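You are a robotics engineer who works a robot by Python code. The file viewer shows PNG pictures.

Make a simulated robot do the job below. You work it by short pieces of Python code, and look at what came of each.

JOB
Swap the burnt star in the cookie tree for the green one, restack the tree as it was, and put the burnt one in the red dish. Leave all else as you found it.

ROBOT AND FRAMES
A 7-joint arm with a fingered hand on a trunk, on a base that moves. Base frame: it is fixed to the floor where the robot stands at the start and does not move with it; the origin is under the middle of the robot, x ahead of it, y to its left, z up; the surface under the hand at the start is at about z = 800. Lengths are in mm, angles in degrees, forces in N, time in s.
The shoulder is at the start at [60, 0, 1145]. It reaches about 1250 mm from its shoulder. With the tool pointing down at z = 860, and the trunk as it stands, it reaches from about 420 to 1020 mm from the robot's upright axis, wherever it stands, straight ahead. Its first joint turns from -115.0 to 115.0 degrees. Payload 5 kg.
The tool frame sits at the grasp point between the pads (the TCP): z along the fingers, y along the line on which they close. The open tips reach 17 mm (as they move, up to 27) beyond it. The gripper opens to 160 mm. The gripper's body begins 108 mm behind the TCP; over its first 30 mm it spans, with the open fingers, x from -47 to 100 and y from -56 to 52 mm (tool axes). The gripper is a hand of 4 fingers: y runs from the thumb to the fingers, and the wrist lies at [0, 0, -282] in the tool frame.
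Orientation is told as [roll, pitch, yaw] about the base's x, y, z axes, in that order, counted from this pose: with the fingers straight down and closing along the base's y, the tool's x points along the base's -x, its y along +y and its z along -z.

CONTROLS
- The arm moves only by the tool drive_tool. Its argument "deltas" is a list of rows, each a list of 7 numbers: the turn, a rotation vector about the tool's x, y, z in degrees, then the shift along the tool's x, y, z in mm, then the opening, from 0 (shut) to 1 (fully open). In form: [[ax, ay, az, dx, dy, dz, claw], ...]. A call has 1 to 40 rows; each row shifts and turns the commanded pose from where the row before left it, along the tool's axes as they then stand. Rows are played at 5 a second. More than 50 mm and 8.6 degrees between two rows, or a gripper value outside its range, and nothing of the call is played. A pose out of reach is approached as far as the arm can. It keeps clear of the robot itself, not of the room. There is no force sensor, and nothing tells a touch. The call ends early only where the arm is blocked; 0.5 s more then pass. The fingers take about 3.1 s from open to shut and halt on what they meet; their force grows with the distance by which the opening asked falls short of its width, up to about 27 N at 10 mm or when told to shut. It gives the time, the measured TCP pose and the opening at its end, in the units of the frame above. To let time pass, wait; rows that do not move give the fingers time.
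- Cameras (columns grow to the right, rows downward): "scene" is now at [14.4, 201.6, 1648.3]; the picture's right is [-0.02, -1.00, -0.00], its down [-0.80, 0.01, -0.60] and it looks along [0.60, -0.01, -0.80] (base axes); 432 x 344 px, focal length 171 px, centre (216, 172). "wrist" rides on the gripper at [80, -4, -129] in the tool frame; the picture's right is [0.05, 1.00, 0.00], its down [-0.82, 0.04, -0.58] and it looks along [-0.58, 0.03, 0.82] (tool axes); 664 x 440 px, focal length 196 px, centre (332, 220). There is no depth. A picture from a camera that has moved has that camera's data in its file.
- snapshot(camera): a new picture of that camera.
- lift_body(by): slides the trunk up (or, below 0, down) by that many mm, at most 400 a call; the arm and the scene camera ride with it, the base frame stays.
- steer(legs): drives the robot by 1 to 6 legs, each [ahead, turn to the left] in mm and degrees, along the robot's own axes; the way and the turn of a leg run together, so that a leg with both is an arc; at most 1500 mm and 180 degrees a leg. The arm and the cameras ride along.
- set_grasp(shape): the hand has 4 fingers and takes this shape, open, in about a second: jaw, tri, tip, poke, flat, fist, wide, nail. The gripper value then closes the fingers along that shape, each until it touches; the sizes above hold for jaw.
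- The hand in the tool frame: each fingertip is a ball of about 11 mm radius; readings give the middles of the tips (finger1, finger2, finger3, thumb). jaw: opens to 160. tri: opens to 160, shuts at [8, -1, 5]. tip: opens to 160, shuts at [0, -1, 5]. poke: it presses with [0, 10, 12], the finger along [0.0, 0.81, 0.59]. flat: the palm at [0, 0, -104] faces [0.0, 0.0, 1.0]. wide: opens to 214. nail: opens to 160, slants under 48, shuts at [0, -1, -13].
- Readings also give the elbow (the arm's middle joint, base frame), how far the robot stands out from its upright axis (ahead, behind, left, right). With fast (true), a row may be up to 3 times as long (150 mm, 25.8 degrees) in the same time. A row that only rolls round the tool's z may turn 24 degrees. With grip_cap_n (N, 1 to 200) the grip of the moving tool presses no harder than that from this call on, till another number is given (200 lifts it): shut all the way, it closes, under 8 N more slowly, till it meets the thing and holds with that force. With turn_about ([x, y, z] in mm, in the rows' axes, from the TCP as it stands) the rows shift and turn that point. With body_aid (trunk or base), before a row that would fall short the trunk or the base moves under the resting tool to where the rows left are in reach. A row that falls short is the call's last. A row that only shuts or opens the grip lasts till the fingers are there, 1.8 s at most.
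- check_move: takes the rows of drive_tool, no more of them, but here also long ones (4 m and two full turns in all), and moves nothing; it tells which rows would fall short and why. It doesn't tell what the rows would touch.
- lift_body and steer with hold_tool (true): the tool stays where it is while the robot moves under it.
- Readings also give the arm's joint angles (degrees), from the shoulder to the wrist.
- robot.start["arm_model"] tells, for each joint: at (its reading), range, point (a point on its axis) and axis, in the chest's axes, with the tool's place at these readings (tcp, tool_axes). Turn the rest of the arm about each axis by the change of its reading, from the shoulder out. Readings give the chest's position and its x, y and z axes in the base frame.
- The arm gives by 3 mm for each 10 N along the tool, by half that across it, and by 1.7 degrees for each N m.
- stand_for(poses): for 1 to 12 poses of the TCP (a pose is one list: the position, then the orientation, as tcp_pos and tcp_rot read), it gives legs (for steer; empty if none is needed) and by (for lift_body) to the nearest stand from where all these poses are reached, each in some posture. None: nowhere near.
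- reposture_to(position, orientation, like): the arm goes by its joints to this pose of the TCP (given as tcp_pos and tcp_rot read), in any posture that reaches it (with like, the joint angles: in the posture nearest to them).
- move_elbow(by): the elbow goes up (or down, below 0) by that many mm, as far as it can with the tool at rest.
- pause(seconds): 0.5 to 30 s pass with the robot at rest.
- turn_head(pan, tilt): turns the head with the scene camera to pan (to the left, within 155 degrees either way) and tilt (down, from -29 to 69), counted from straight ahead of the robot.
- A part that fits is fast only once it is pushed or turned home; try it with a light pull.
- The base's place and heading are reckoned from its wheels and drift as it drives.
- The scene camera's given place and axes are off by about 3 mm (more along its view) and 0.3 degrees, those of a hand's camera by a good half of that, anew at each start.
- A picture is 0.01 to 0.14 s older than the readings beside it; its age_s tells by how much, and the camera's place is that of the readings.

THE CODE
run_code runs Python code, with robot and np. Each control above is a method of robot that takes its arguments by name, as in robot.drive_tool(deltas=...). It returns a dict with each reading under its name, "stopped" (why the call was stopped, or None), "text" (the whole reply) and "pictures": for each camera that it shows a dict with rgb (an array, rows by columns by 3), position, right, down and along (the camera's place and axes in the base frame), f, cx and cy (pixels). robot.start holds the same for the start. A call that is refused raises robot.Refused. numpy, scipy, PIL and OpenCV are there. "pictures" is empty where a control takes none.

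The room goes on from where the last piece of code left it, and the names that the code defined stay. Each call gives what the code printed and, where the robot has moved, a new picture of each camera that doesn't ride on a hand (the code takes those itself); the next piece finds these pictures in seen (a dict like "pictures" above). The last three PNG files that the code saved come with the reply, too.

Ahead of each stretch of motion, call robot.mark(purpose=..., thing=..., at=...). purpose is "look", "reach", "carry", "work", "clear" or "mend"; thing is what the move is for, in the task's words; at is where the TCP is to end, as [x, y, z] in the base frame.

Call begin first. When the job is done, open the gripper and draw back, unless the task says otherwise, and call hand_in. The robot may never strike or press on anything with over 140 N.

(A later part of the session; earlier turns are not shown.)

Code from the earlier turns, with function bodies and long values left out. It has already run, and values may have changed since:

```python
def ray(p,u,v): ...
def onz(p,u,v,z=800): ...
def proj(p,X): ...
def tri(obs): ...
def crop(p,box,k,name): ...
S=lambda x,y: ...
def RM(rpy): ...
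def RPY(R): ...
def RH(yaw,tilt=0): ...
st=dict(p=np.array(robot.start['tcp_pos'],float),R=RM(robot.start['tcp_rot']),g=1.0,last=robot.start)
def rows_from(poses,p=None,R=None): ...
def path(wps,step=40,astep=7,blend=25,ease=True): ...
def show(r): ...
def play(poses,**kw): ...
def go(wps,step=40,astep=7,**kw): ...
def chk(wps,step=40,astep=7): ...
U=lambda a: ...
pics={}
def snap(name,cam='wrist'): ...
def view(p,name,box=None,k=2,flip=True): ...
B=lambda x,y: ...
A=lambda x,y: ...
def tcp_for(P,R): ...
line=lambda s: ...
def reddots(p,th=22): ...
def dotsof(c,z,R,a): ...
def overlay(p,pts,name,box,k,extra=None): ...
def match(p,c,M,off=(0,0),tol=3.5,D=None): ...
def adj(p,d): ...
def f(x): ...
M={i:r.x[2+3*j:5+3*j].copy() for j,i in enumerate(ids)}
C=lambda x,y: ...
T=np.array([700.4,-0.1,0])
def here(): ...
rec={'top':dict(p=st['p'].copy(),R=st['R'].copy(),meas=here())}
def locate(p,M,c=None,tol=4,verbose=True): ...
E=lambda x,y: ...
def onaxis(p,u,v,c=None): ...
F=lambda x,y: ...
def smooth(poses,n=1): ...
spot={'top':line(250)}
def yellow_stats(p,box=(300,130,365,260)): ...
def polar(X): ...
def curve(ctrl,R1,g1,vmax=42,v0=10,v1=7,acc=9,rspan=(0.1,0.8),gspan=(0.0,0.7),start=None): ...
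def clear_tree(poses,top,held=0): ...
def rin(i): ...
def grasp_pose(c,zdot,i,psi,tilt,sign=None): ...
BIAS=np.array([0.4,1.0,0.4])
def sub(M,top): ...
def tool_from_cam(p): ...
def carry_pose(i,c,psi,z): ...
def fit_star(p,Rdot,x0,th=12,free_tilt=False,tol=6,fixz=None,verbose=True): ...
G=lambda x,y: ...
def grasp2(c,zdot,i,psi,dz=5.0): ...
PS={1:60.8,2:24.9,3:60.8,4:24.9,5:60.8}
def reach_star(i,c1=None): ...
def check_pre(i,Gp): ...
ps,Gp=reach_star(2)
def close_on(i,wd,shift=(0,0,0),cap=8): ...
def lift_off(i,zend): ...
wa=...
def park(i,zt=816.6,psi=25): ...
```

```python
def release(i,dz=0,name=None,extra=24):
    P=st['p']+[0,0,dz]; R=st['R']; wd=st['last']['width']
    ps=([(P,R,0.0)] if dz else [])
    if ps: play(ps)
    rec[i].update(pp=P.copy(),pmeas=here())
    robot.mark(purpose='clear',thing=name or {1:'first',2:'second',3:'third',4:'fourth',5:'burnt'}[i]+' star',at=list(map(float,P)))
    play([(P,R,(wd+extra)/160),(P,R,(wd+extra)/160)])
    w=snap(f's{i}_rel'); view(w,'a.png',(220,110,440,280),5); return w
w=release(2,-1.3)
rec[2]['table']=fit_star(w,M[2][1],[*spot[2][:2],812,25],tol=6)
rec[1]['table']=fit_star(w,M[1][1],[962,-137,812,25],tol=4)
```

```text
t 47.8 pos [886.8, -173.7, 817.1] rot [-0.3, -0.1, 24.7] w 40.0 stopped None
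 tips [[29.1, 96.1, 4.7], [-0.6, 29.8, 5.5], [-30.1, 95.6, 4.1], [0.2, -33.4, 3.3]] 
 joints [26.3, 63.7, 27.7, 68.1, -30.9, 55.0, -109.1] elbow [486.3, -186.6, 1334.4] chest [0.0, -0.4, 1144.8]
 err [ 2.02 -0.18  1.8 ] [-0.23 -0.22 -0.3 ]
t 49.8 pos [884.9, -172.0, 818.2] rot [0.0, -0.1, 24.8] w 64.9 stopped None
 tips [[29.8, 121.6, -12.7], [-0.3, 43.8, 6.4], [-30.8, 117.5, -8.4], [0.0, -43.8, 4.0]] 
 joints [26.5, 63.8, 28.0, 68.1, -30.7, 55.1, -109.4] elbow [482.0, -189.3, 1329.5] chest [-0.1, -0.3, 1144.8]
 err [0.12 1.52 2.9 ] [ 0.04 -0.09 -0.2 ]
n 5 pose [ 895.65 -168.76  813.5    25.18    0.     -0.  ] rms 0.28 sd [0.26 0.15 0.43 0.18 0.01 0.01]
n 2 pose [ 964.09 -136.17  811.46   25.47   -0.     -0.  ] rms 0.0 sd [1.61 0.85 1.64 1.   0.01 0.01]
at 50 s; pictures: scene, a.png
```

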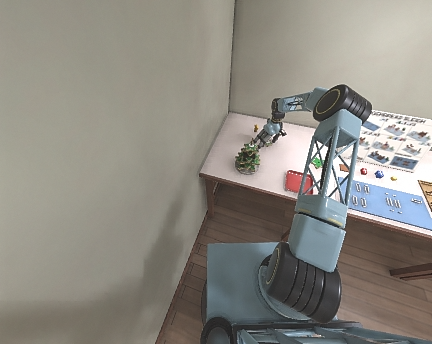

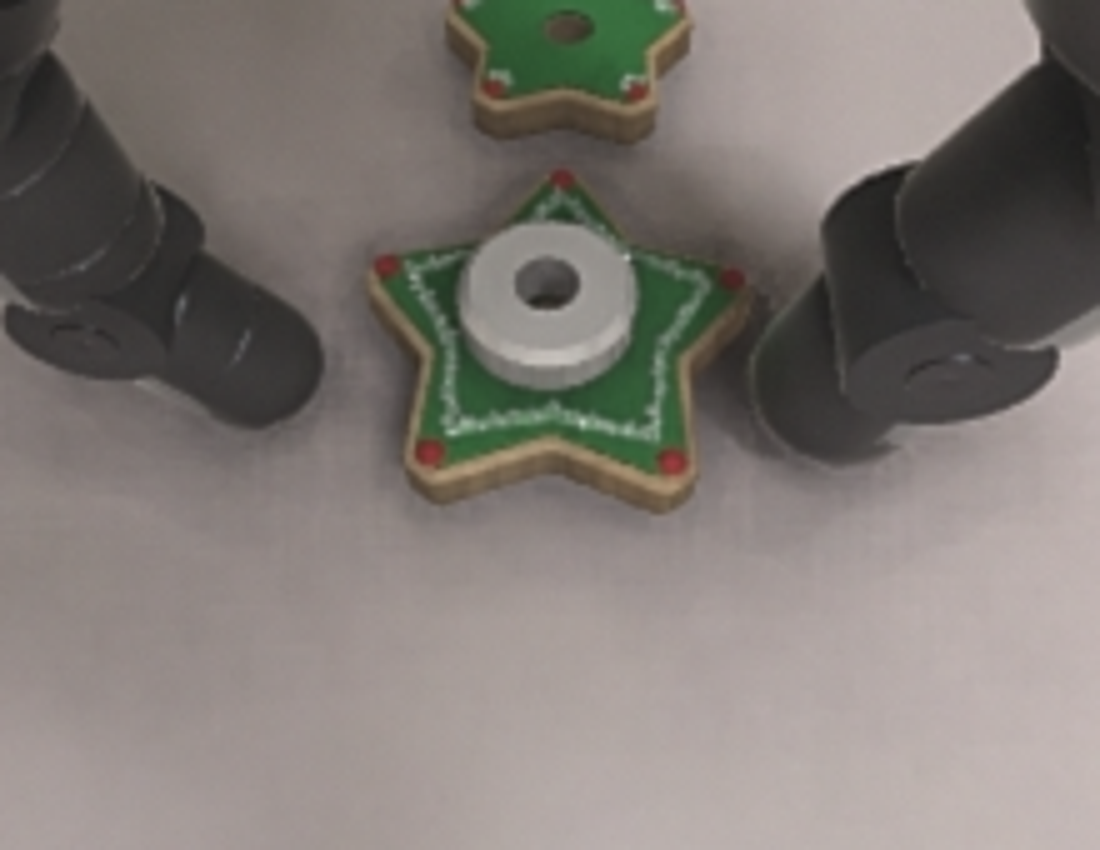

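```python
def grasp2(c,zdot,i,psi,dz=5.5):
    d=rin(i)+11.8; R=RH(psi,0)
    return np.r_[c[:2],zdot+dz]-0.309*d*U(psi)+0.3*U(psi+90),R,2*0.951*d-22
ps,Gp=reach_star(3)
print(robot.check_move(deltas=rows_from(ps))['text'])
if clear_tree(ps[:-3],3)[0]>4:
    play(ps); check_pre(3,Gp)
```

```text
clear (np.float64(15.7), 8, array([ 726.,   -6., 1051.])) 19 width 48.75848855484689
every row is in reach
fingertips at the last pose, as now bent (base frame): [[573.0, 23.0, 989.0], [656.0, 11.0, 970.0], [607.0, 73.0, 984.0], [732.0, -31.0, 972.0]]
t 54.1 pos [694.0, -9.9, 976.0] rot [0.0, 0.0, 60.7] w 77.5 stopped None
 tips [[30.4, 122.8, -12.1], [-0.8, 49.6, 5.8], [-29.9, 125.3, -14.2], [0.7, -50.9, 4.2]] 
 joints [32.6, 36.2, 42.2, 106.5, -31.4, 49.5, -125.6] elbow [347.4, -149.7, 1528.2] chest [-0.5, 0.2, 1144.6]
 err [-0.13  1.09 -0.15] [ 0.   0.  -0.1]
n 19 adj [-0.6  -0.09 -1.33  0.03 -0.12  0.06] rms 0.5430584111570346
by picture: ahead 1.3 left 0.9 up -1.5 [-0.07 -0.12 60.82]
by reading: ahead -0.2 left 0.5 up -0.6
at 54 s; pictures: scene, a.png
```

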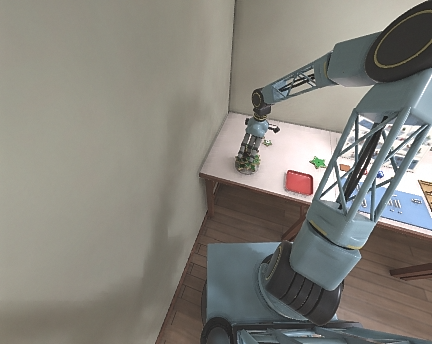

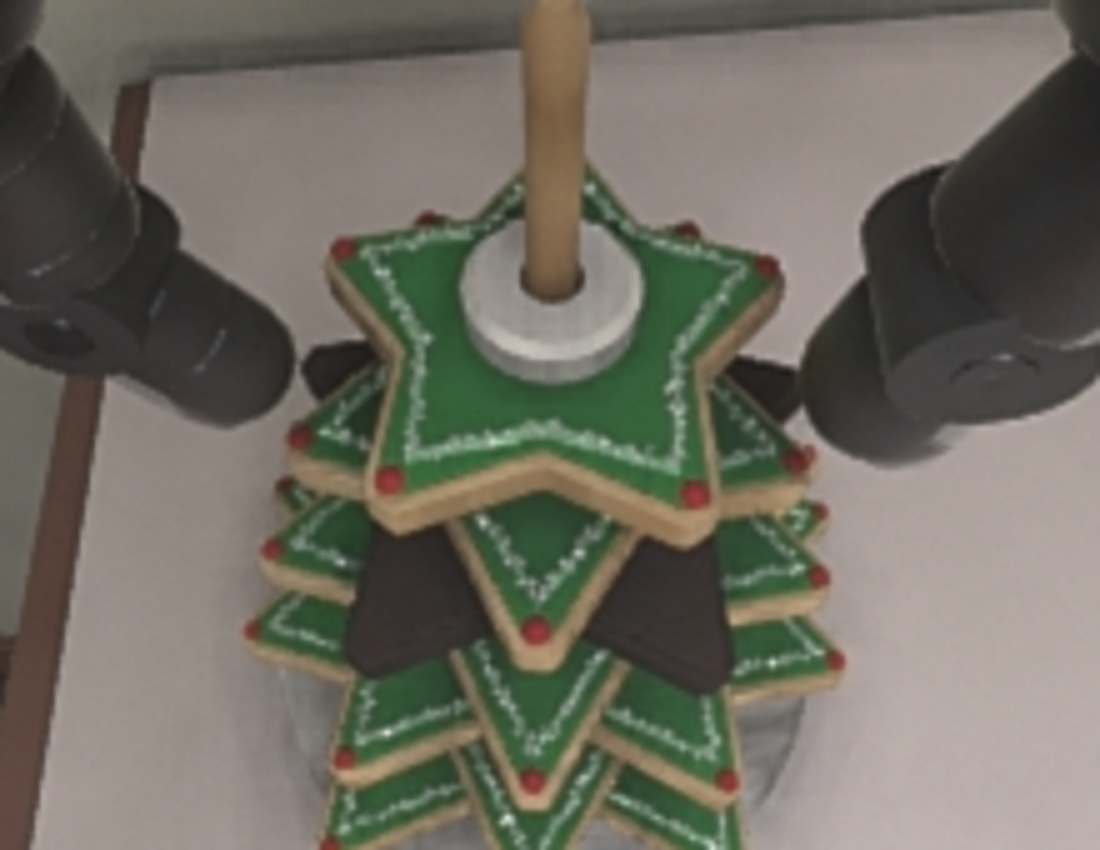

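```python
wa=close_on(3,48,-0.7*U(60.8)-0.3*U(150.8)+[0,0,0.8],cap=7)
fit_star(wa,M[3][1],[*T[:2],*M[3][[0,2]]],free_tilt=True,tol=3)
if 44<st['last']['width']<52:
    spot[3]=line(18)
    robot.mark(purpose='carry',thing='third star with its spacer, off the rod to the table',at=list(map(float,spot[3]+[0,0,818])))
    lift_off(3,1068)
    wa,_=locate(pics['s3_up'],sub(M,4)); fit_star(wa,M[3][1],[*T[:2],M[3][0]+1068-rec[3]['p'][2],M[3][2]],free_tilt=True,tol=4)
```

```text
t 56.4 pos [693.0, -11.6, 982.4] rot [-0.1, 0.0, 60.8] w 38.4 stopped None
 tips [[29.0, 110.3, -2.5], [-0.1, 26.6, 4.3], [-30.4, 106.2, 0.6], [-0.1, -29.1, 3.2]] 
 joints [32.9, 35.9, 42.5, 106.3, -31.2, 50.0, -126.0] elbow [344.8, -147.0, 1530.5] chest [-0.8, -1.5, 1144.4]
 err [-1.05  0.15  5.45] [-0.05 -0.09 -0.  ]
n 15 adj [ 0.65  2.5  -0.74 -0.46  0.11 -0.03] rms 0.9943260241323452
n 3 pose [702.08   1.09 970.82  61.47   2.02  -1.33] rms 0.17 sd [0.17 0.37 0.88 0.38 0.74 1.63]
at 56 s; pictures: scene, a.png
```

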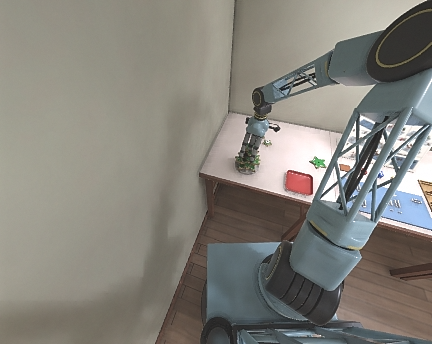

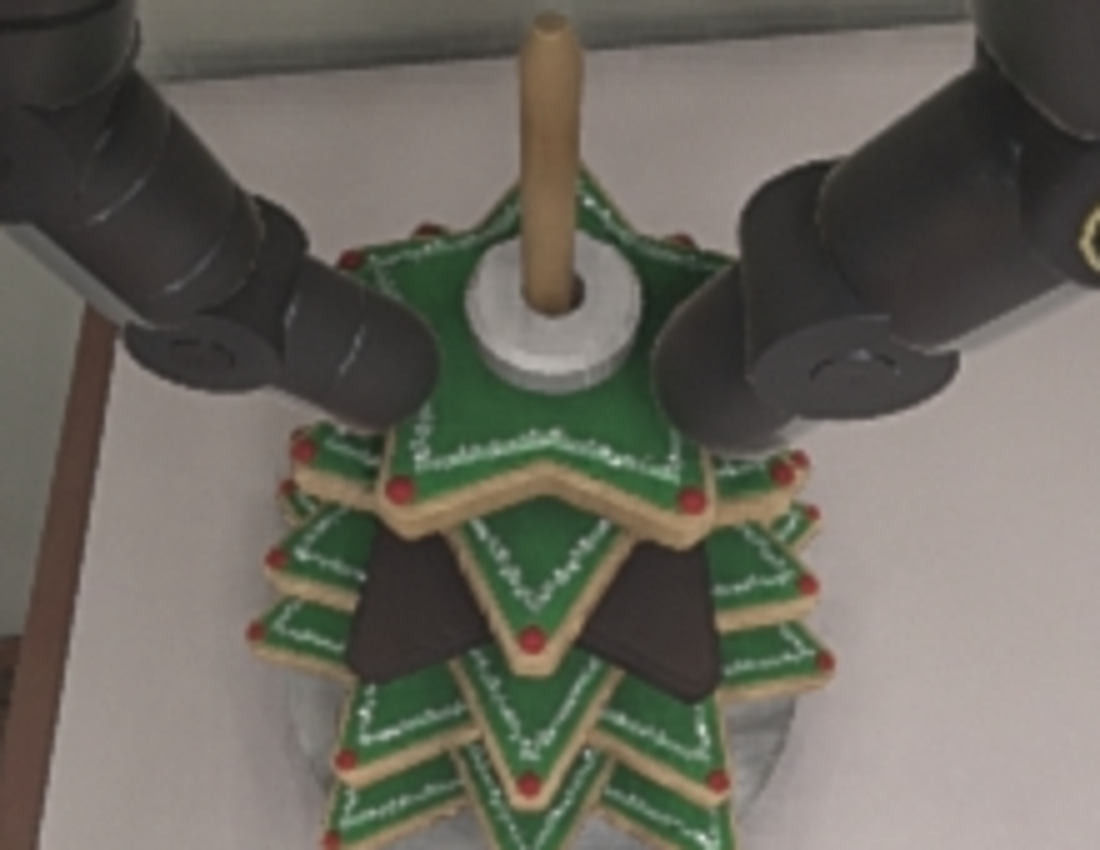

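```python
Gp,R,wd=grasp2(T,M[3][0],3,PS[3],dz=1.0)
robot.mark(purpose='mend',thing='third star, grip lower on its edge',at=list(map(float,Gp)))
P=st['p'].copy(); Pn=Gp-BIAS-0.4*U(60.8)-0.3*U(150.8)
play([(P+[0,0,5],R,0.40),(P+[0,0,5],R,0.46),(0.5*(P+Pn),R,0.46),(Pn,R,0.46)])
check_pre(3,Gp)
wa,_=locate(pics['s3_pre'],sub(M,6))
for i in (3,4): fit_star(wa,M[i][1],[*T[:2],*M[i][[0,2]]],tol=3)
```

```text
t 58.4 pos [695.3, -10.9, 972.3] rot [0.0, 0.0, 60.7] w 74.0 stopped None
 tips [[30.2, 121.4, -11.0], [0.0, 47.8, 5.4], [-30.3, 125.6, -15.1], [0.0, -48.9, 5.0]] 
 joints [32.5, 36.5, 41.9, 106.5, -31.7, 49.2, -125.5] elbow [350.4, -148.2, 1527.0] chest [0.3, 0.6, 1144.3]
 err [1.1  0.58 0.65] [ 0.   0.  -0.1]
n 18 adj [-0.47  0.18 -2.76  0.09 -0.46  0.34] rms 1.9503196712918818
by picture: ahead -0.3 left 0.0 up -0.9 [-0.3  -0.34 61.  ]
by reading: ahead -0.4 left -1.1 up 0.2
n 11 adj [ 1.41  1.18 -1.98 -0.15 -0.01  0.32] rms 1.0619578899484674
n 4 pose [701.86   0.78 970.71  61.44   0.    -0.  ] rms 0.39 sd [0.14 0.22 0.38 0.17 0.01 0.01]
n 4 pose [701.29   0.93 950.05  23.62   0.    -0.  ] rms 0.84 sd [0.13 0.21 0.41 0.15 0.01 0.01]
at 58 s; pictures: scene, a.png
```

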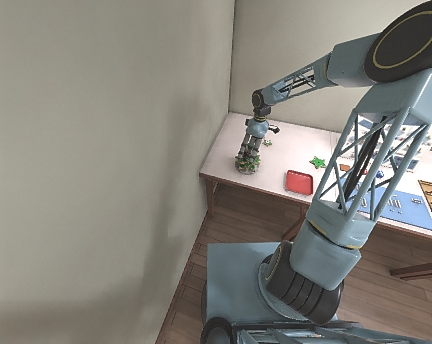

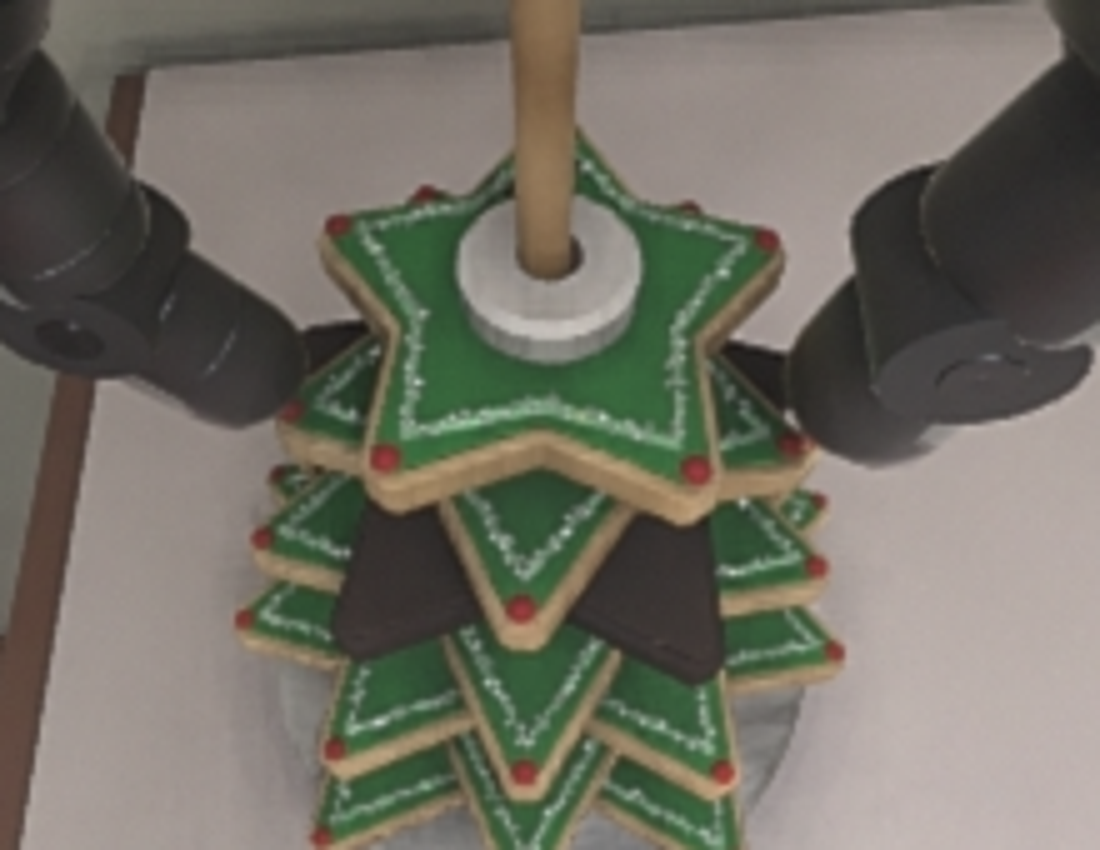

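```python
wa=close_on(3,48,(0,0,0),cap=8)
fit_star(wa,M[3][1],[*T[:2],*M[3][[0,2]]],free_tilt=True,tol=3)
if 44<st['last']['width']<52 and abs(here()[0][2]-st['p'][2])<2:
    spot[3]=np.r_[963,-136.7,0]
    robot.mark(purpose='carry',thing='third star with its spacer, off the rod',at=list(map(float,spot[3]+[0,0,824])))
    lift_off(3,1064)
    wa,_=locate(pics['s3_up'],sub(M,4)); fit_star(wa,M[3][1],[*T[:2],M[3][0]+1064-rec[3]['p'][2],M[3][2]],free_tilt=True,tol=4)
```

```text
t 60.9 pos [695.3, -10.6, 972.3] rot [0.0, 0.0, 60.7] w 46.7 stopped None
 tips [[30.5, 108.7, -2.6], [0.4, 33.7, 6.3], [-29.7, 108.4, -1.1], [0.0, -35.9, 4.9]] 
 joints [32.5, 36.5, 41.9, 106.6, -31.7, 49.2, -125.5] elbow [350.4, -148.2, 1527.0] chest [0.2, 0.7, 1144.3]
 err [1.1  0.88 0.65] [ 0.   0.  -0.1]
n 11 adj [ 1.5   0.11 -2.36  0.12 -0.02  0.26] rms 1.4117752097752356
n 4 pose [702.02   0.85 970.37  61.99   0.6   -0.01] rms 0.87 sd [0.16 0.26 0.41 0.22 0.54 0.46]
t 63.1 pos [695.4, -11.1, 1065.6] rot [0.0, 0.0, 60.7] w 46.7 stopped None
 tips [[30.3, 100.0, 3.2], [0.4, 33.7, 6.3], [-29.7, 94.8, 3.6], [0.0, -35.9, 4.9]] 
 joints [36.5, 30.8, 47.3, 103.0, -26.4, 57.9, -129.5] elbow [307.1, -142.6, 1556.5] chest [0.2, 0.6, 1144.2]
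 err [1.2  0.38 1.6 ] [ 0.   0.  -0.1]
n 12 adj [ 0.21 -0.42 -1.23  0.12 -0.04  0.18] rms 1.3950206907151148
n 5 pose [ 702.03    0.61 1063.22   61.7    -0.45    0.02] rms 0.83 sd [0.15 0.25 0.41 0.18 0.4  0.4 ]
at 63 s; pictures: scene, a.png, b.png
```

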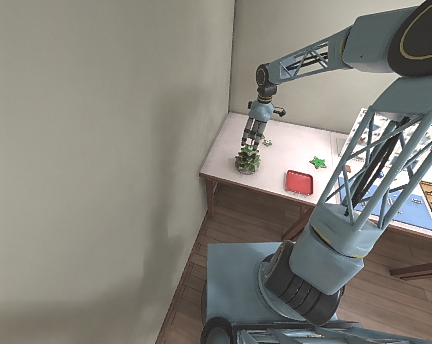

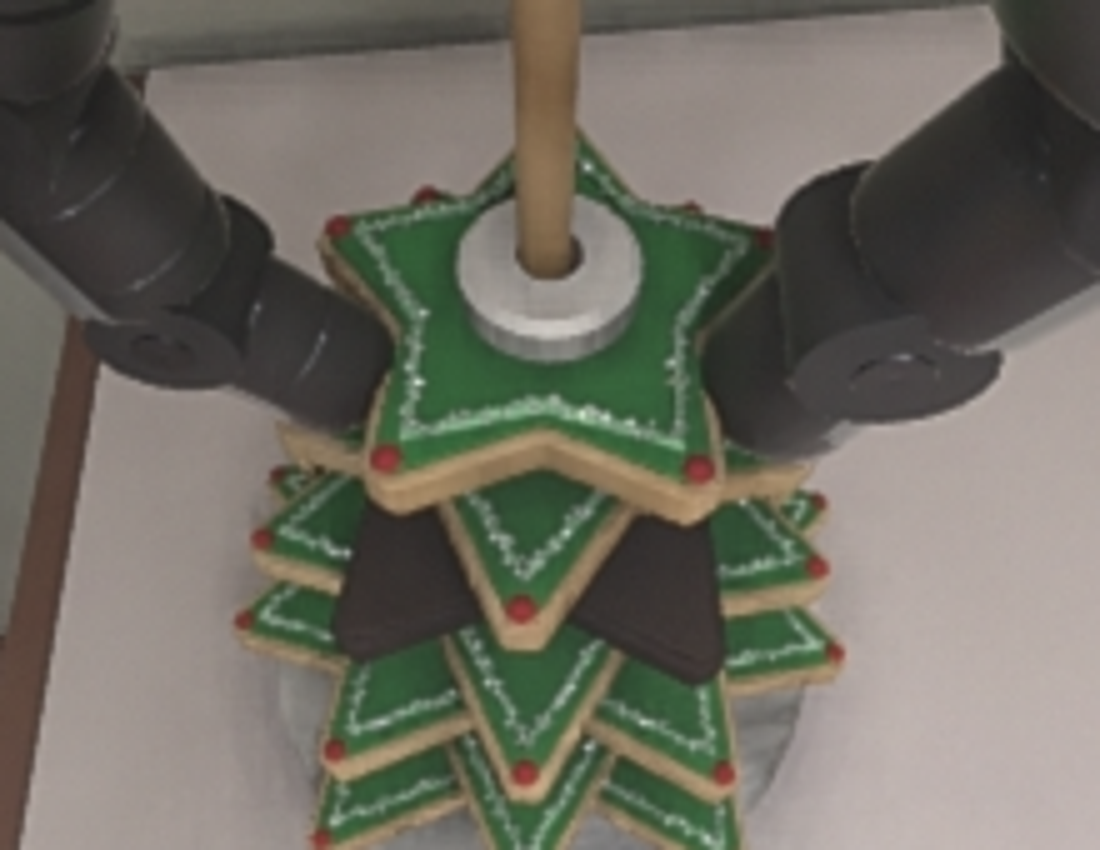

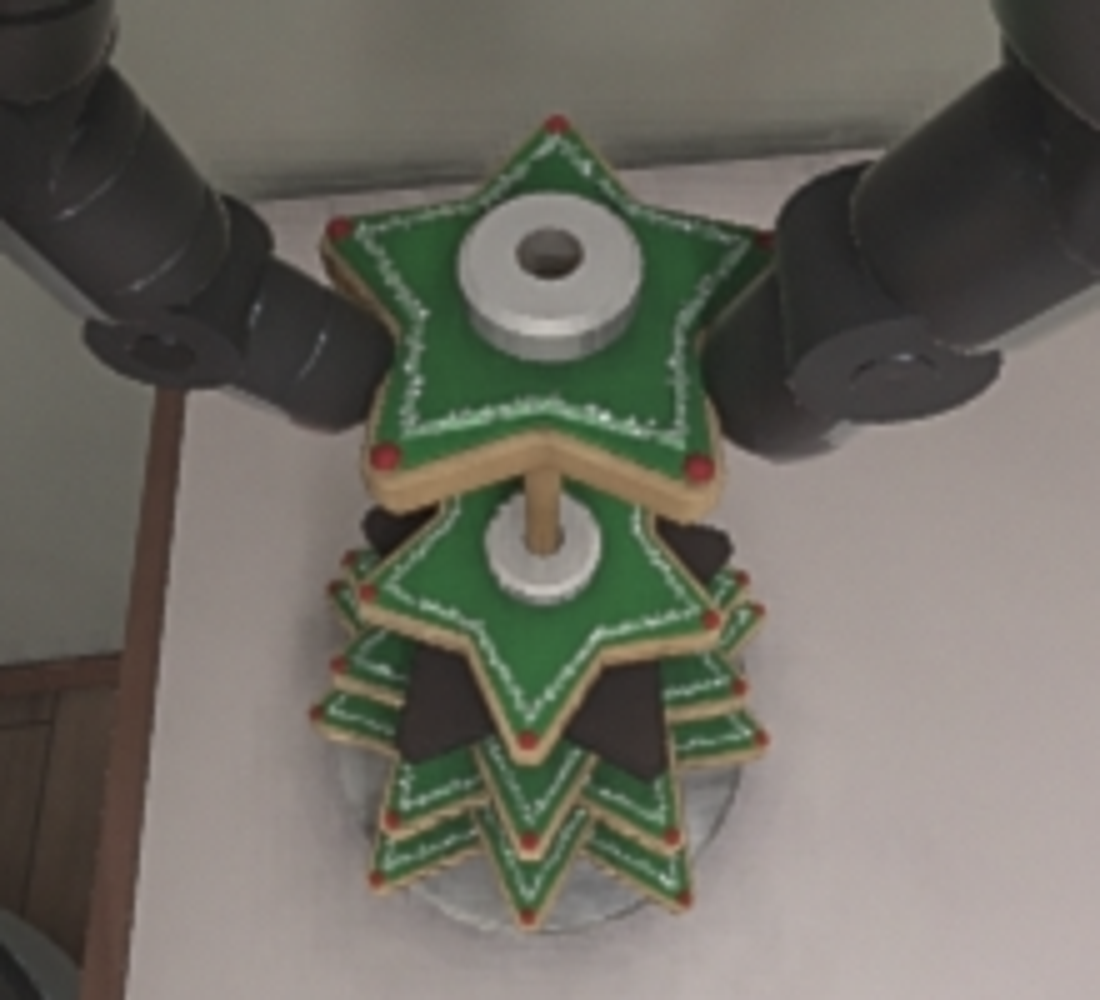

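```python
spot[3]=np.r_[963.0,-136.7,0]
x=park(3,zt=824.3)
```

```text
18 (np.float64(16.2), 2, array([ 693.,   -9., 1062.]))
star gap 11.115892313986933
t 67.0 pos [952.8, -143.4, 825.5] rot [-0.1, -0.1, 25.2] w 46.7 stopped None
 tips [[30.3, 100.0, 3.2], [0.4, 33.7, 6.3], [-29.7, 94.8, 3.6], [0.0, -35.9, 4.9]] 
 joints [21.0, 71.0, 29.9, 50.9, -31.6, 64.4, -110.6] elbow [519.1, -150.8, 1272.5] chest [0.4, 0.6, 1144.8]
 err [ 0.48 -0.17  1.2 ] [-0.05 -0.13  0.2 ]
Traceback (most recent call last):
  File "code35", line 3, in <module>
    x=park(3,zt=824.3)
  File "code29", line 13, in park
    return fit_star(w,M[i][1],[*spot[i][:2],812,psi],free_tilt=True,tol=6)
  File "code25", line 15, in fit_star
    r=least_squares(g,x); x=r.x
  File "code25", line 14, in <lambda>
    g=lambda y:np.r_[np.concatenate([(proj(p,pts(y)[k])-uv)/0.25 for k,uv in L]),y[4:]/(5 if free_tilt else 0.01),0 if fixz is None else (y[2]-fixz)/0.2]
                     ~~~~~~~~~~~~~~^^^^^^^^^^^^^^^^^^^^^^^^^^^^^^^^^^^^^^^^^^^^^
ValueError: need at least one array to concatenate
at 67 s; pictures: scene, a.png
```

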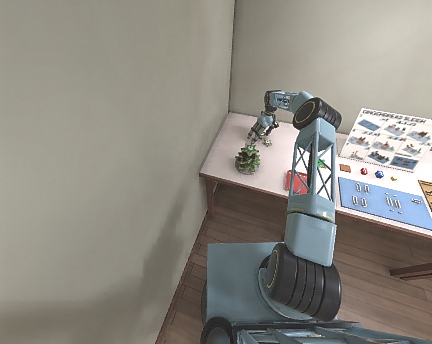

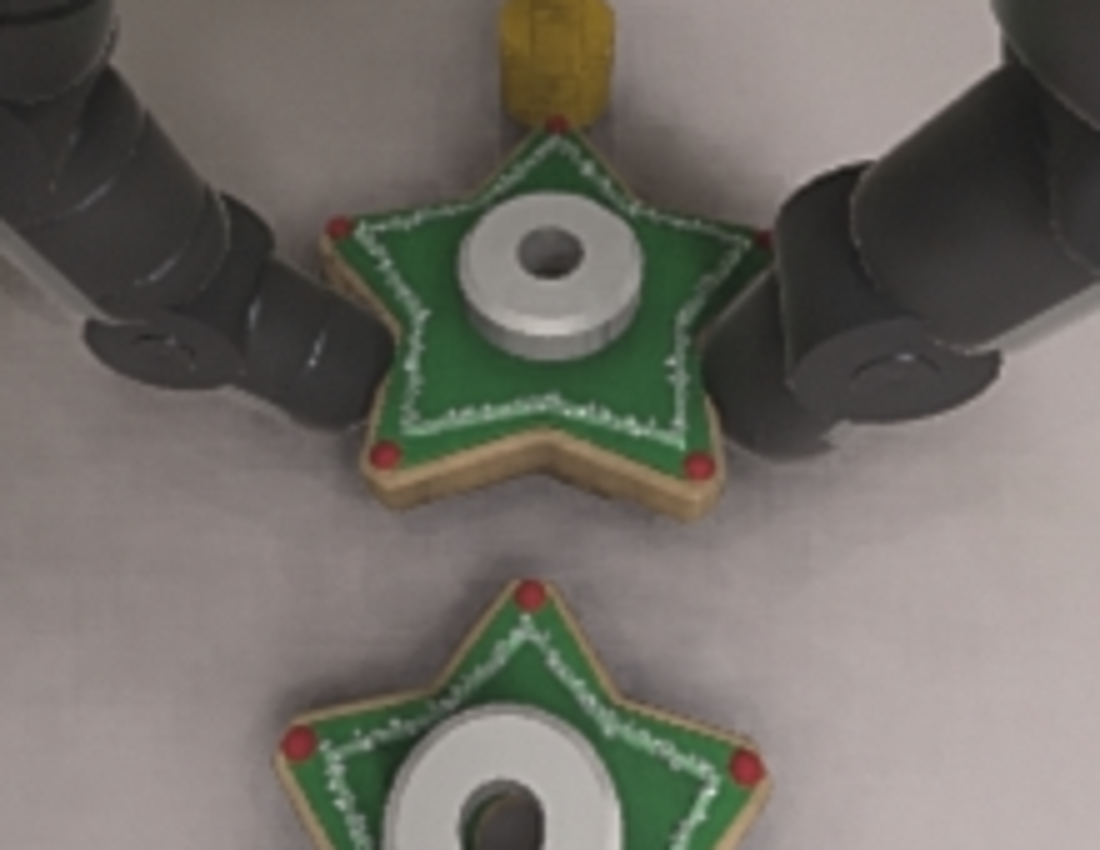

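```python
w=pics['s3_down']; fit_star(w,M[3][1],[963,-137,824,26],tol=6); fit_star(w,M[2][1],[895.6,-168.8,813,25],tol=6)
view(w,'b.png',(250,10,420,150),7)
w=release(3,-1.2)
rec[3]['table']=fit_star(w,M[3][1],[963,-137,823,26],tol=6,free_tilt=True); fit_star(w,M[2][1],[895.6,-168.8,813,25],tol=6)
```

```text
n 5 pose [ 965.93 -137.98  824.29   25.89   -0.      0.  ] rms 1.08 sd [0.21 0.13 0.34 0.15 0.01 0.01]
n 3 pose [ 895.74 -170.5   813.52   25.18   -0.      0.  ] rms 0.16 sd [0.13 0.12 0.5  0.2  0.01 0.01]
t 67.4 pos [951.9, -142.6, 823.6] rot [-0.1, -0.1, 25.2] w 46.7 stopped None
 tips [[30.3, 100.0, 3.2], [0.4, 33.7, 6.3], [-29.7, 94.8, 3.6], [0.0, -35.9, 4.9]] 
 joints [21.0, 71.1, 29.9, 50.8, -31.6, 64.3, -110.6] elbow [519.6, -155.5, 1273.3] chest [0.3, 0.7, 1144.8]
 err [-0.42  0.63  0.5 ] [-0.05 -0.13  0.2 ]
t 69.2 pos [951.9, -142.5, 823.6] rot [-0.1, -0.1, 25.2] w 70.0 stopped None
 tips [[30.4, 120.1, -11.8], [-0.3, 46.0, 5.8], [-30.3, 124.5, -13.5], [0.2, -47.8, 4.6]] 
 joints [21.0, 71.1, 29.9, 50.9, -31.6, 64.3, -110.6] elbow [520.2, -151.7, 1272.4] chest [0.3, 0.7, 1144.8]
 err [-0.42  0.73  0.5 ] [-0.05 -0.13  0.2 ]
n 5 pose [ 965.35 -137.27  824.58   25.7     0.44   -0.3 ] rms 0.25 sd [0.25 0.15 0.4  0.18 0.41 0.4 ]
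n 3 pose [ 895.88 -169.3   813.34   25.21    0.     -0.  ] rms 0.09 sd [0.13 0.12 0.5  0.2  0.01 0.01]
at 69 s; pictures: scene, b.png, a.png
```

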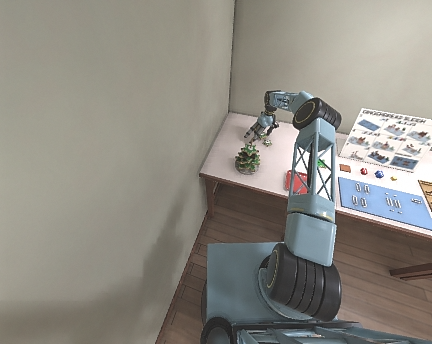

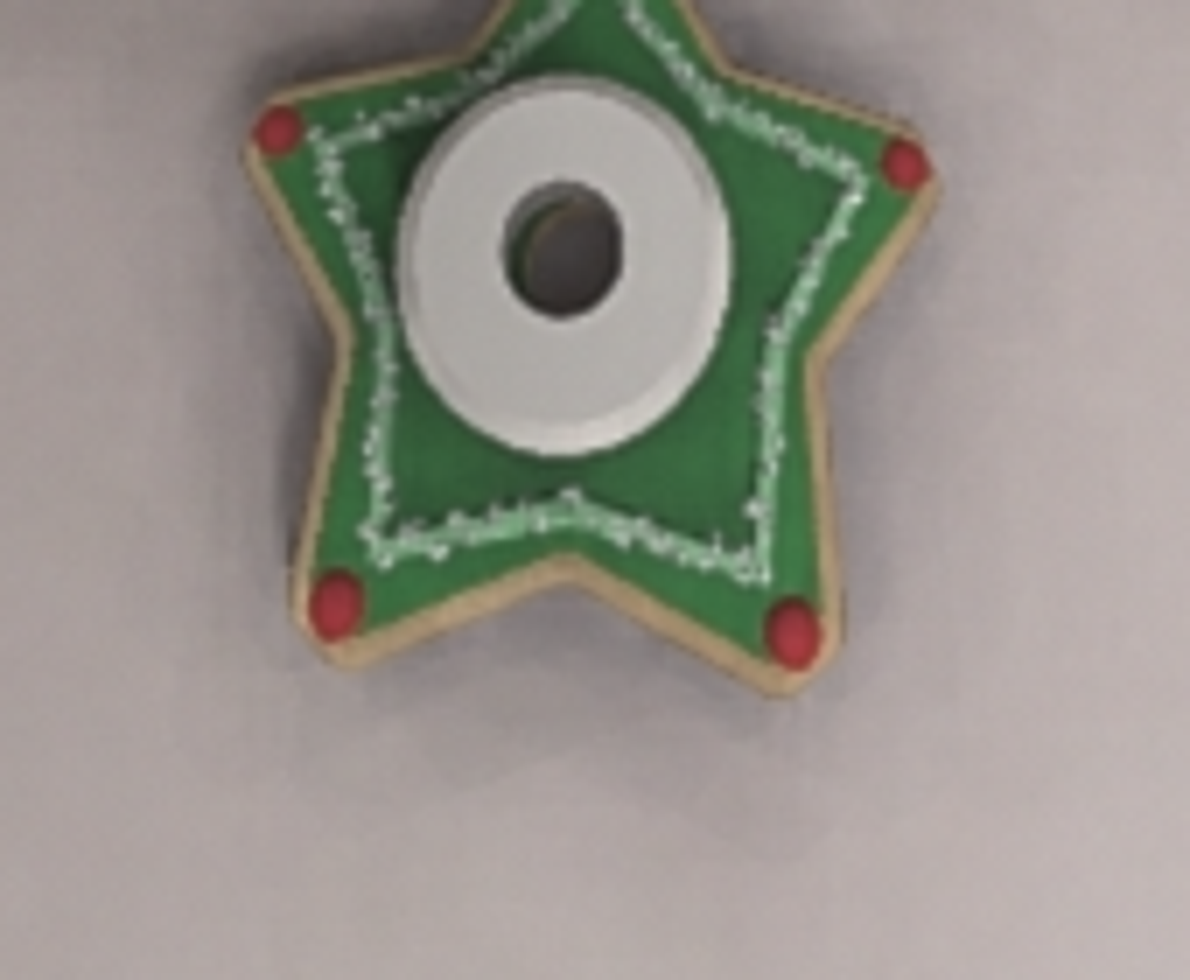

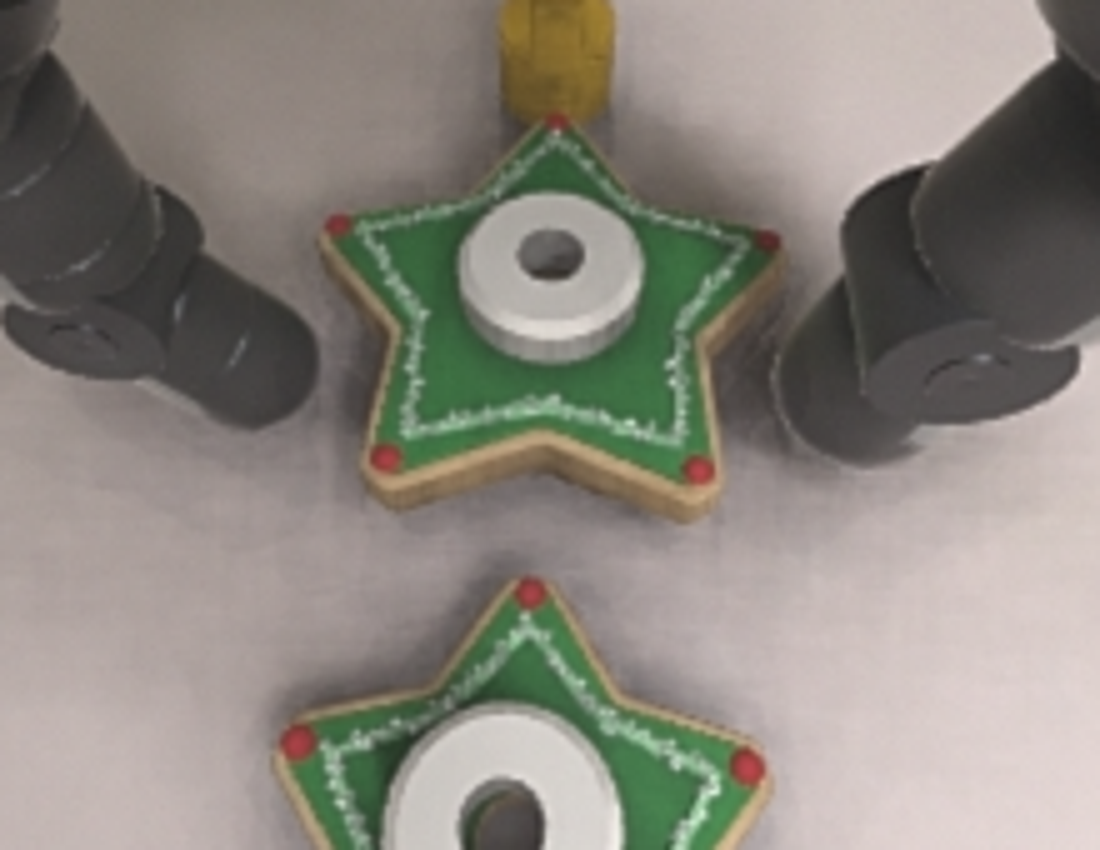

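```python
PS[4]=24.2
def grasp2(c,zdot,i,psi,dz=3.2):
    d=rin(i)+11.8; R=RH(psi,0)
    return np.r_[c[:2],zdot+dz]-(0.309*d+0.4)*U(psi)+0.0*U(psi+90),R,2*0.951*d-22
M[4][2]=23.7
BIAS=np.array([0.5,0.8,0.4])
ps,Gp=reach_star(4)
print(robot.check_move(deltas=rows_from(ps))['text'])
if clear_tree(ps[:-3],4)[0]>4:
    play(ps); check_pre(4,Gp)
    w=pics['s4_pre']
    for i in (4,6,7,8,9):
        try: fit_star(w,M[i][1],[*T[:2],M[i][0]+1,M[i][2]],tol=4,fixz=M[i][0]+1.2)
        except Exception as e: print(i,'-')
    view(w,'b.png',(200,40,470,400),3)
```

```text
clear (np.float64(24.9), 9, array([ 720.,   10., 1067.])) 20 width 56.46048321547447
every row is in reach
fingertips at the last pose, as now bent (base frame): [[612.0, 91.0, 964.0], [669.0, 36.0, 947.0], [665.0, 120.0, 967.0], [708.0, -50.0, 949.0]]
t 73.6 pos [689.6, -4.4, 952.5] rot [-0.2, 0.0, 24.0] w 85.4 stopped None
 tips [[29.5, 125.5, -15.7], [0.3, 54.2, 6.4], [-29.5, 125.3, -15.1], [0.0, -54.5, 3.3]] 
 joints [26.2, 34.9, 33.6, 108.0, -26.8, 44.9, -92.1] elbow [351.6, -119.2, 1532.5] chest [0.3, 0.7, 1144.5]
 err [ 1.69  1.89 -0.09] [-0.18 -0.08 -0.2 ]
n 16 adj [-0.1  -2.79 -1.49  0.27 -0.45  0.21] rms 1.4190590565281715
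by picture: ahead 1.5 left -0.1 up -0.9 [-0.07 -0.54 24.26]
by reading: ahead 1.5 left 0.5 up -0.5
n 4 pose [699.92   2.26 950.73  23.15   0.     0.  ] rms 0.88 sd [0.13 0.11 0.17 0.14 0.01 0.01]
n 4 pose [698.92   1.08 908.59  24.61  -0.     0.  ] rms 0.51 sd [0.13 0.12 0.18 0.12 0.01 0.01]
n 3 pose [699.03   1.24 887.32  60.58   0.    -0.  ] rms 0.49 sd [0.14 0.16 0.19 0.14 0.01 0.01]
n 3 pose [698.83   1.4  865.9   24.65   0.     0.  ] rms 0.96 sd [0.16 0.16 0.19 0.14 0.01 0.01]
n 3 pose [698.87   1.34 844.75  60.64   0.     0.  ] rms 0.32 sd [0.16 0.18 0.19 0.13 0.01 0.01]
at 74 s; pictures: scene, a.png, b.png
```

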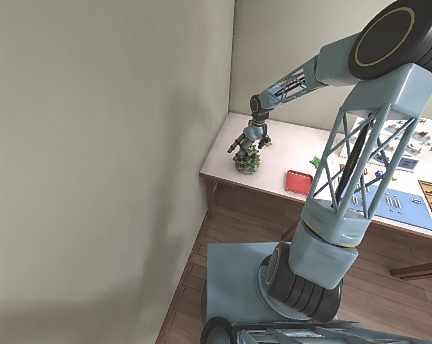

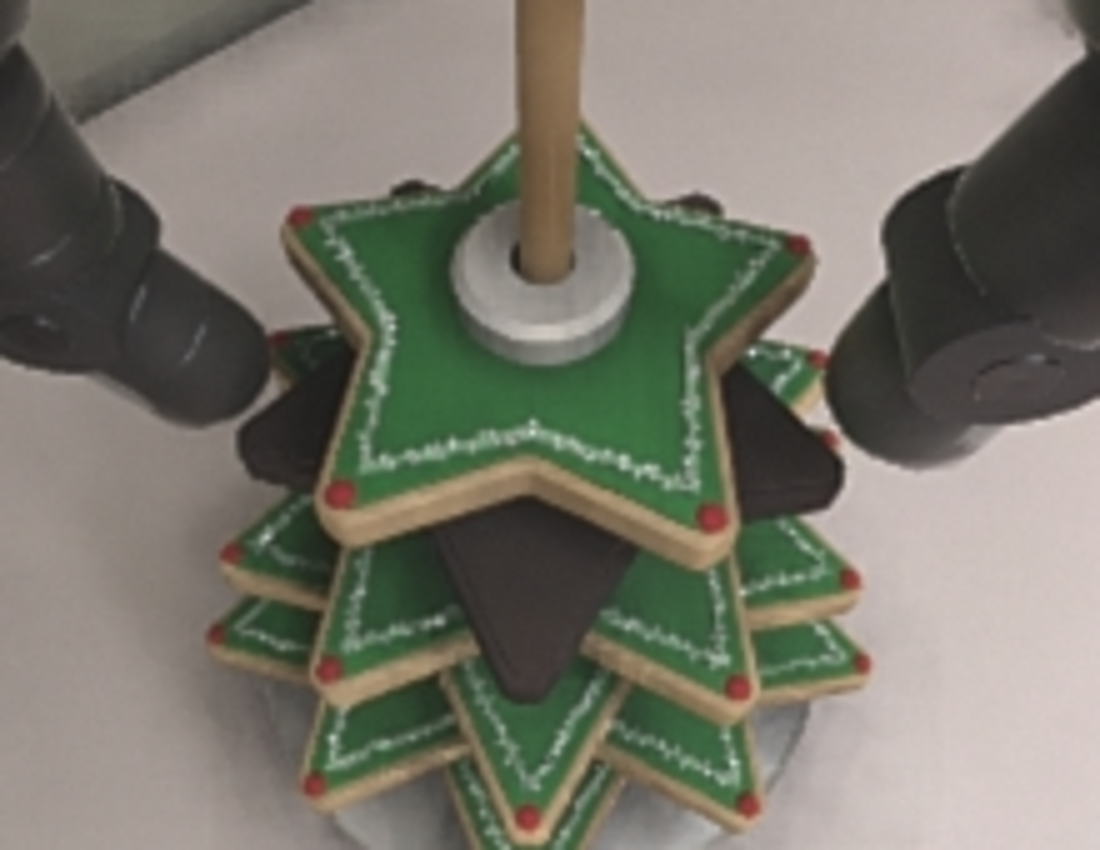

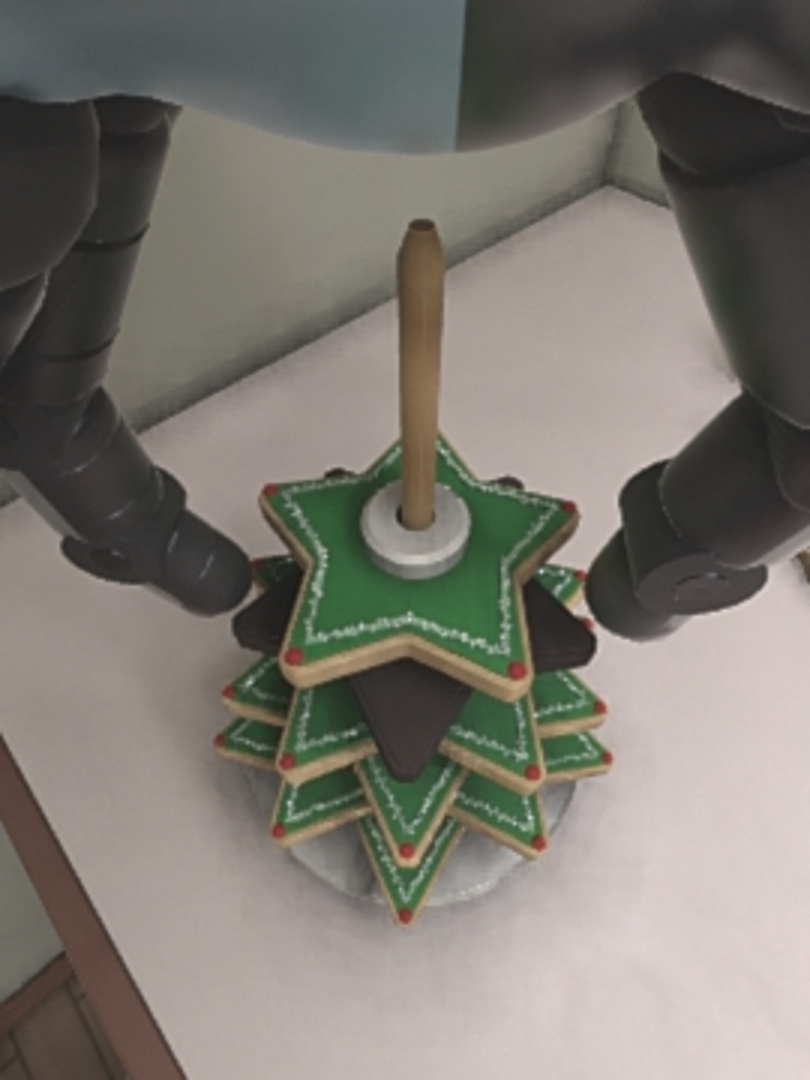

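```python
w=pics['s4_pre']; print('rod tip',onaxis(w,470-422/3,400-226/3,np.array([698.9,1.3,0])))
wa=close_on(4,56,0.5*U(114)+[0,0,0.0],cap=8)
x=fit_star(pics['s4_grip'],M[4][1],[700,2,951,23.2],free_tilt=True,tol=3)
if 51<st['last']['width']<60 and abs(here()[0][2]-st['p'][2])<2:
    spot[4]=line(10)
    robot.mark(purpose='carry',thing='fourth star with its spacer, off the rod',at=list(map(float,spot[4]+[0,0,818])))
    lift_off(4,1066)
    fit_star(pics['s4_up'],M[4][1],[700,2,951+1066-rec[4]['p'][2],23.2],free_tilt=True,tol=4)
```

```text
rod tip [ 699.02    1.05 1034.48]
t 75.9 pos [689.3, -4.3, 952.5] rot [-0.1, 0.0, 24.0] w 52.4 stopped None
 tips [[30.3, 113.3, -5.3], [-0.4, 34.7, 6.3], [-30.4, 114.0, -6.7], [-0.6, -39.6, 4.2]] 
 joints [26.2, 34.9, 33.6, 108.1, -26.8, 44.9, -92.1] elbow [353.6, -117.0, 1533.9] chest [0.2, 0.7, 1144.5]
 err [ 1.59  1.53 -0.09] [-0.09 -0.04 -0.2 ]
n 10 adj [ 0.79 -0.72 -0.76 -0.19 -0.16  0.15] rms 0.44197852389155556
n 2 pose [700.85   0.77 950.32  24.55  -0.     0.  ] rms 0.0 sd [3.02 3.52 8.4  0.46 5.   5.  ]
t 78.1 pos [688.8, -5.2, 1066.6] rot [-0.2, -0.2, 24.2] w 52.4 stopped None
 tips [[29.7, 102.5, 2.6], [-0.4, 34.7, 6.3], [-30.2, 94.3, 4.9], [-0.6, -39.6, 4.2]] 
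 joints [30.0, 27.1, 38.2, 104.0, -20.1, 55.6, -97.4] elbow [300.3, -105.4, 1572.4] chest [-0.0, 0.8, 1144.5]
 err [1.09 0.63 0.6 ] [-0.1  -0.26 -0.  ]
n 4 pose [ 701.06    0.07 1064.67   24.75   -0.88    1.41] rms 0.13 sd [0.24 0.16 0.44 0.17 0.47 0.37]
at 78 s; pictures: scene, a.png, b.png
```

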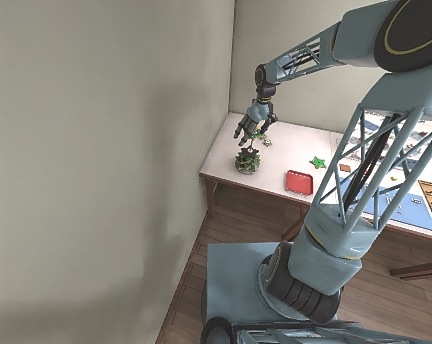

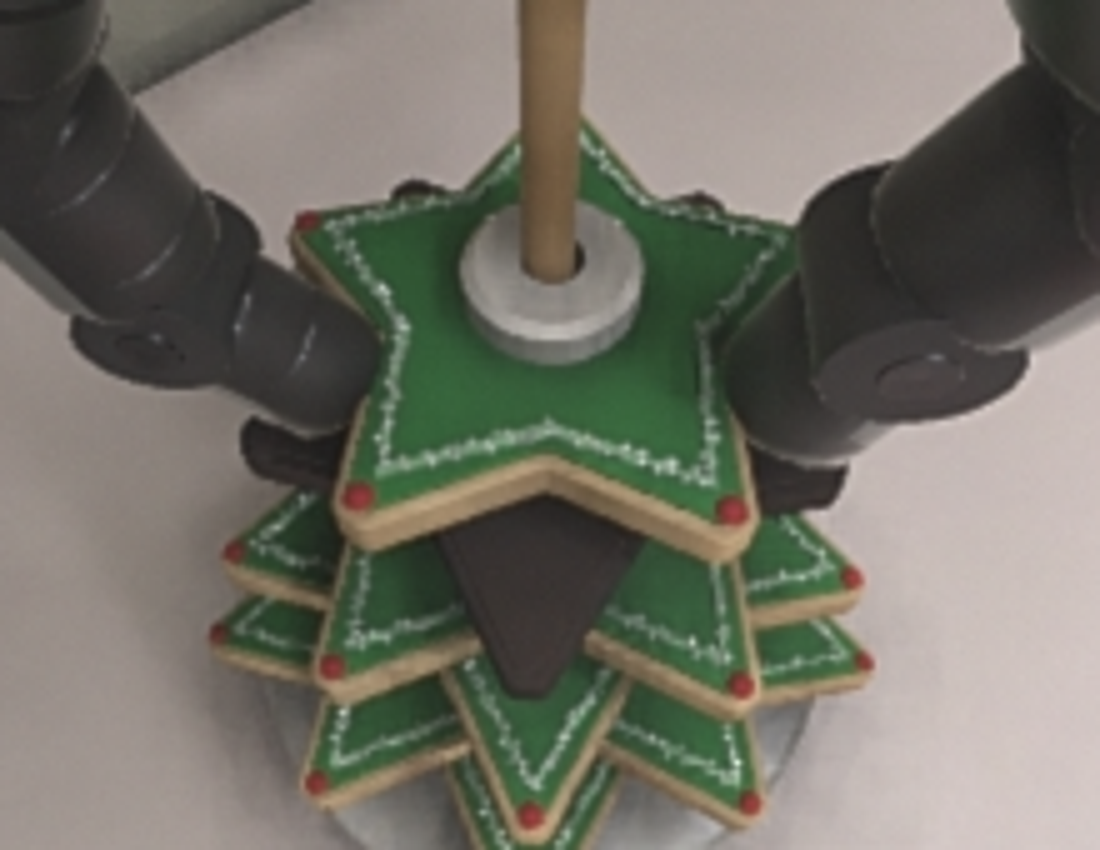

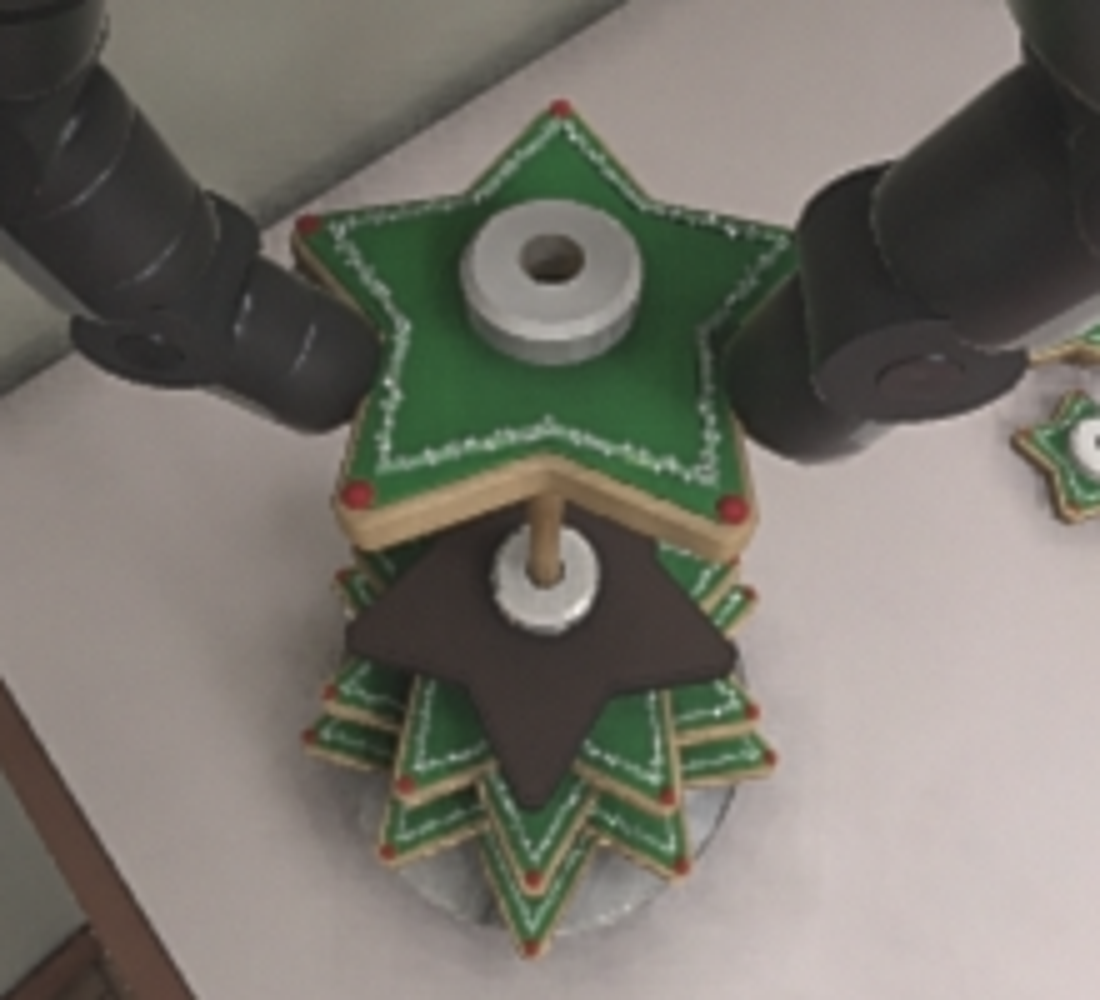

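```python
x=park(4,zt=817.0)
```

```text
17 (np.float64(18.8), 2, array([ 691.,   -6., 1065.]))
star gap 13.331500624061846
t 82.0 pos [797.5, -212.8, 818.9] rot [-0.1, 0.1, 25.2] w 52.5 stopped None
 tips [[29.7, 102.5, 2.6], [-0.4, 34.7, 6.3], [-30.2, 94.3, 4.9], [-0.6, -39.6, 4.2]] 
 joints [33.4, 56.5, 27.3, 84.5, -31.8, 46.8, -109.6] elbow [438.6, -222.4, 1390.0] chest [0.8, -0.2, 1145.9]
 err [0.26 1.21 1.9 ] [-0.13  0.05  0.2 ]
n 4 pose [ 809.05 -208.63  815.69   25.72   -0.8     2.7 ] rms 0.18 sd [0.23 0.17 0.44 0.17 0.46 0.37]
at 82 s; pictures: scene, a.png
```

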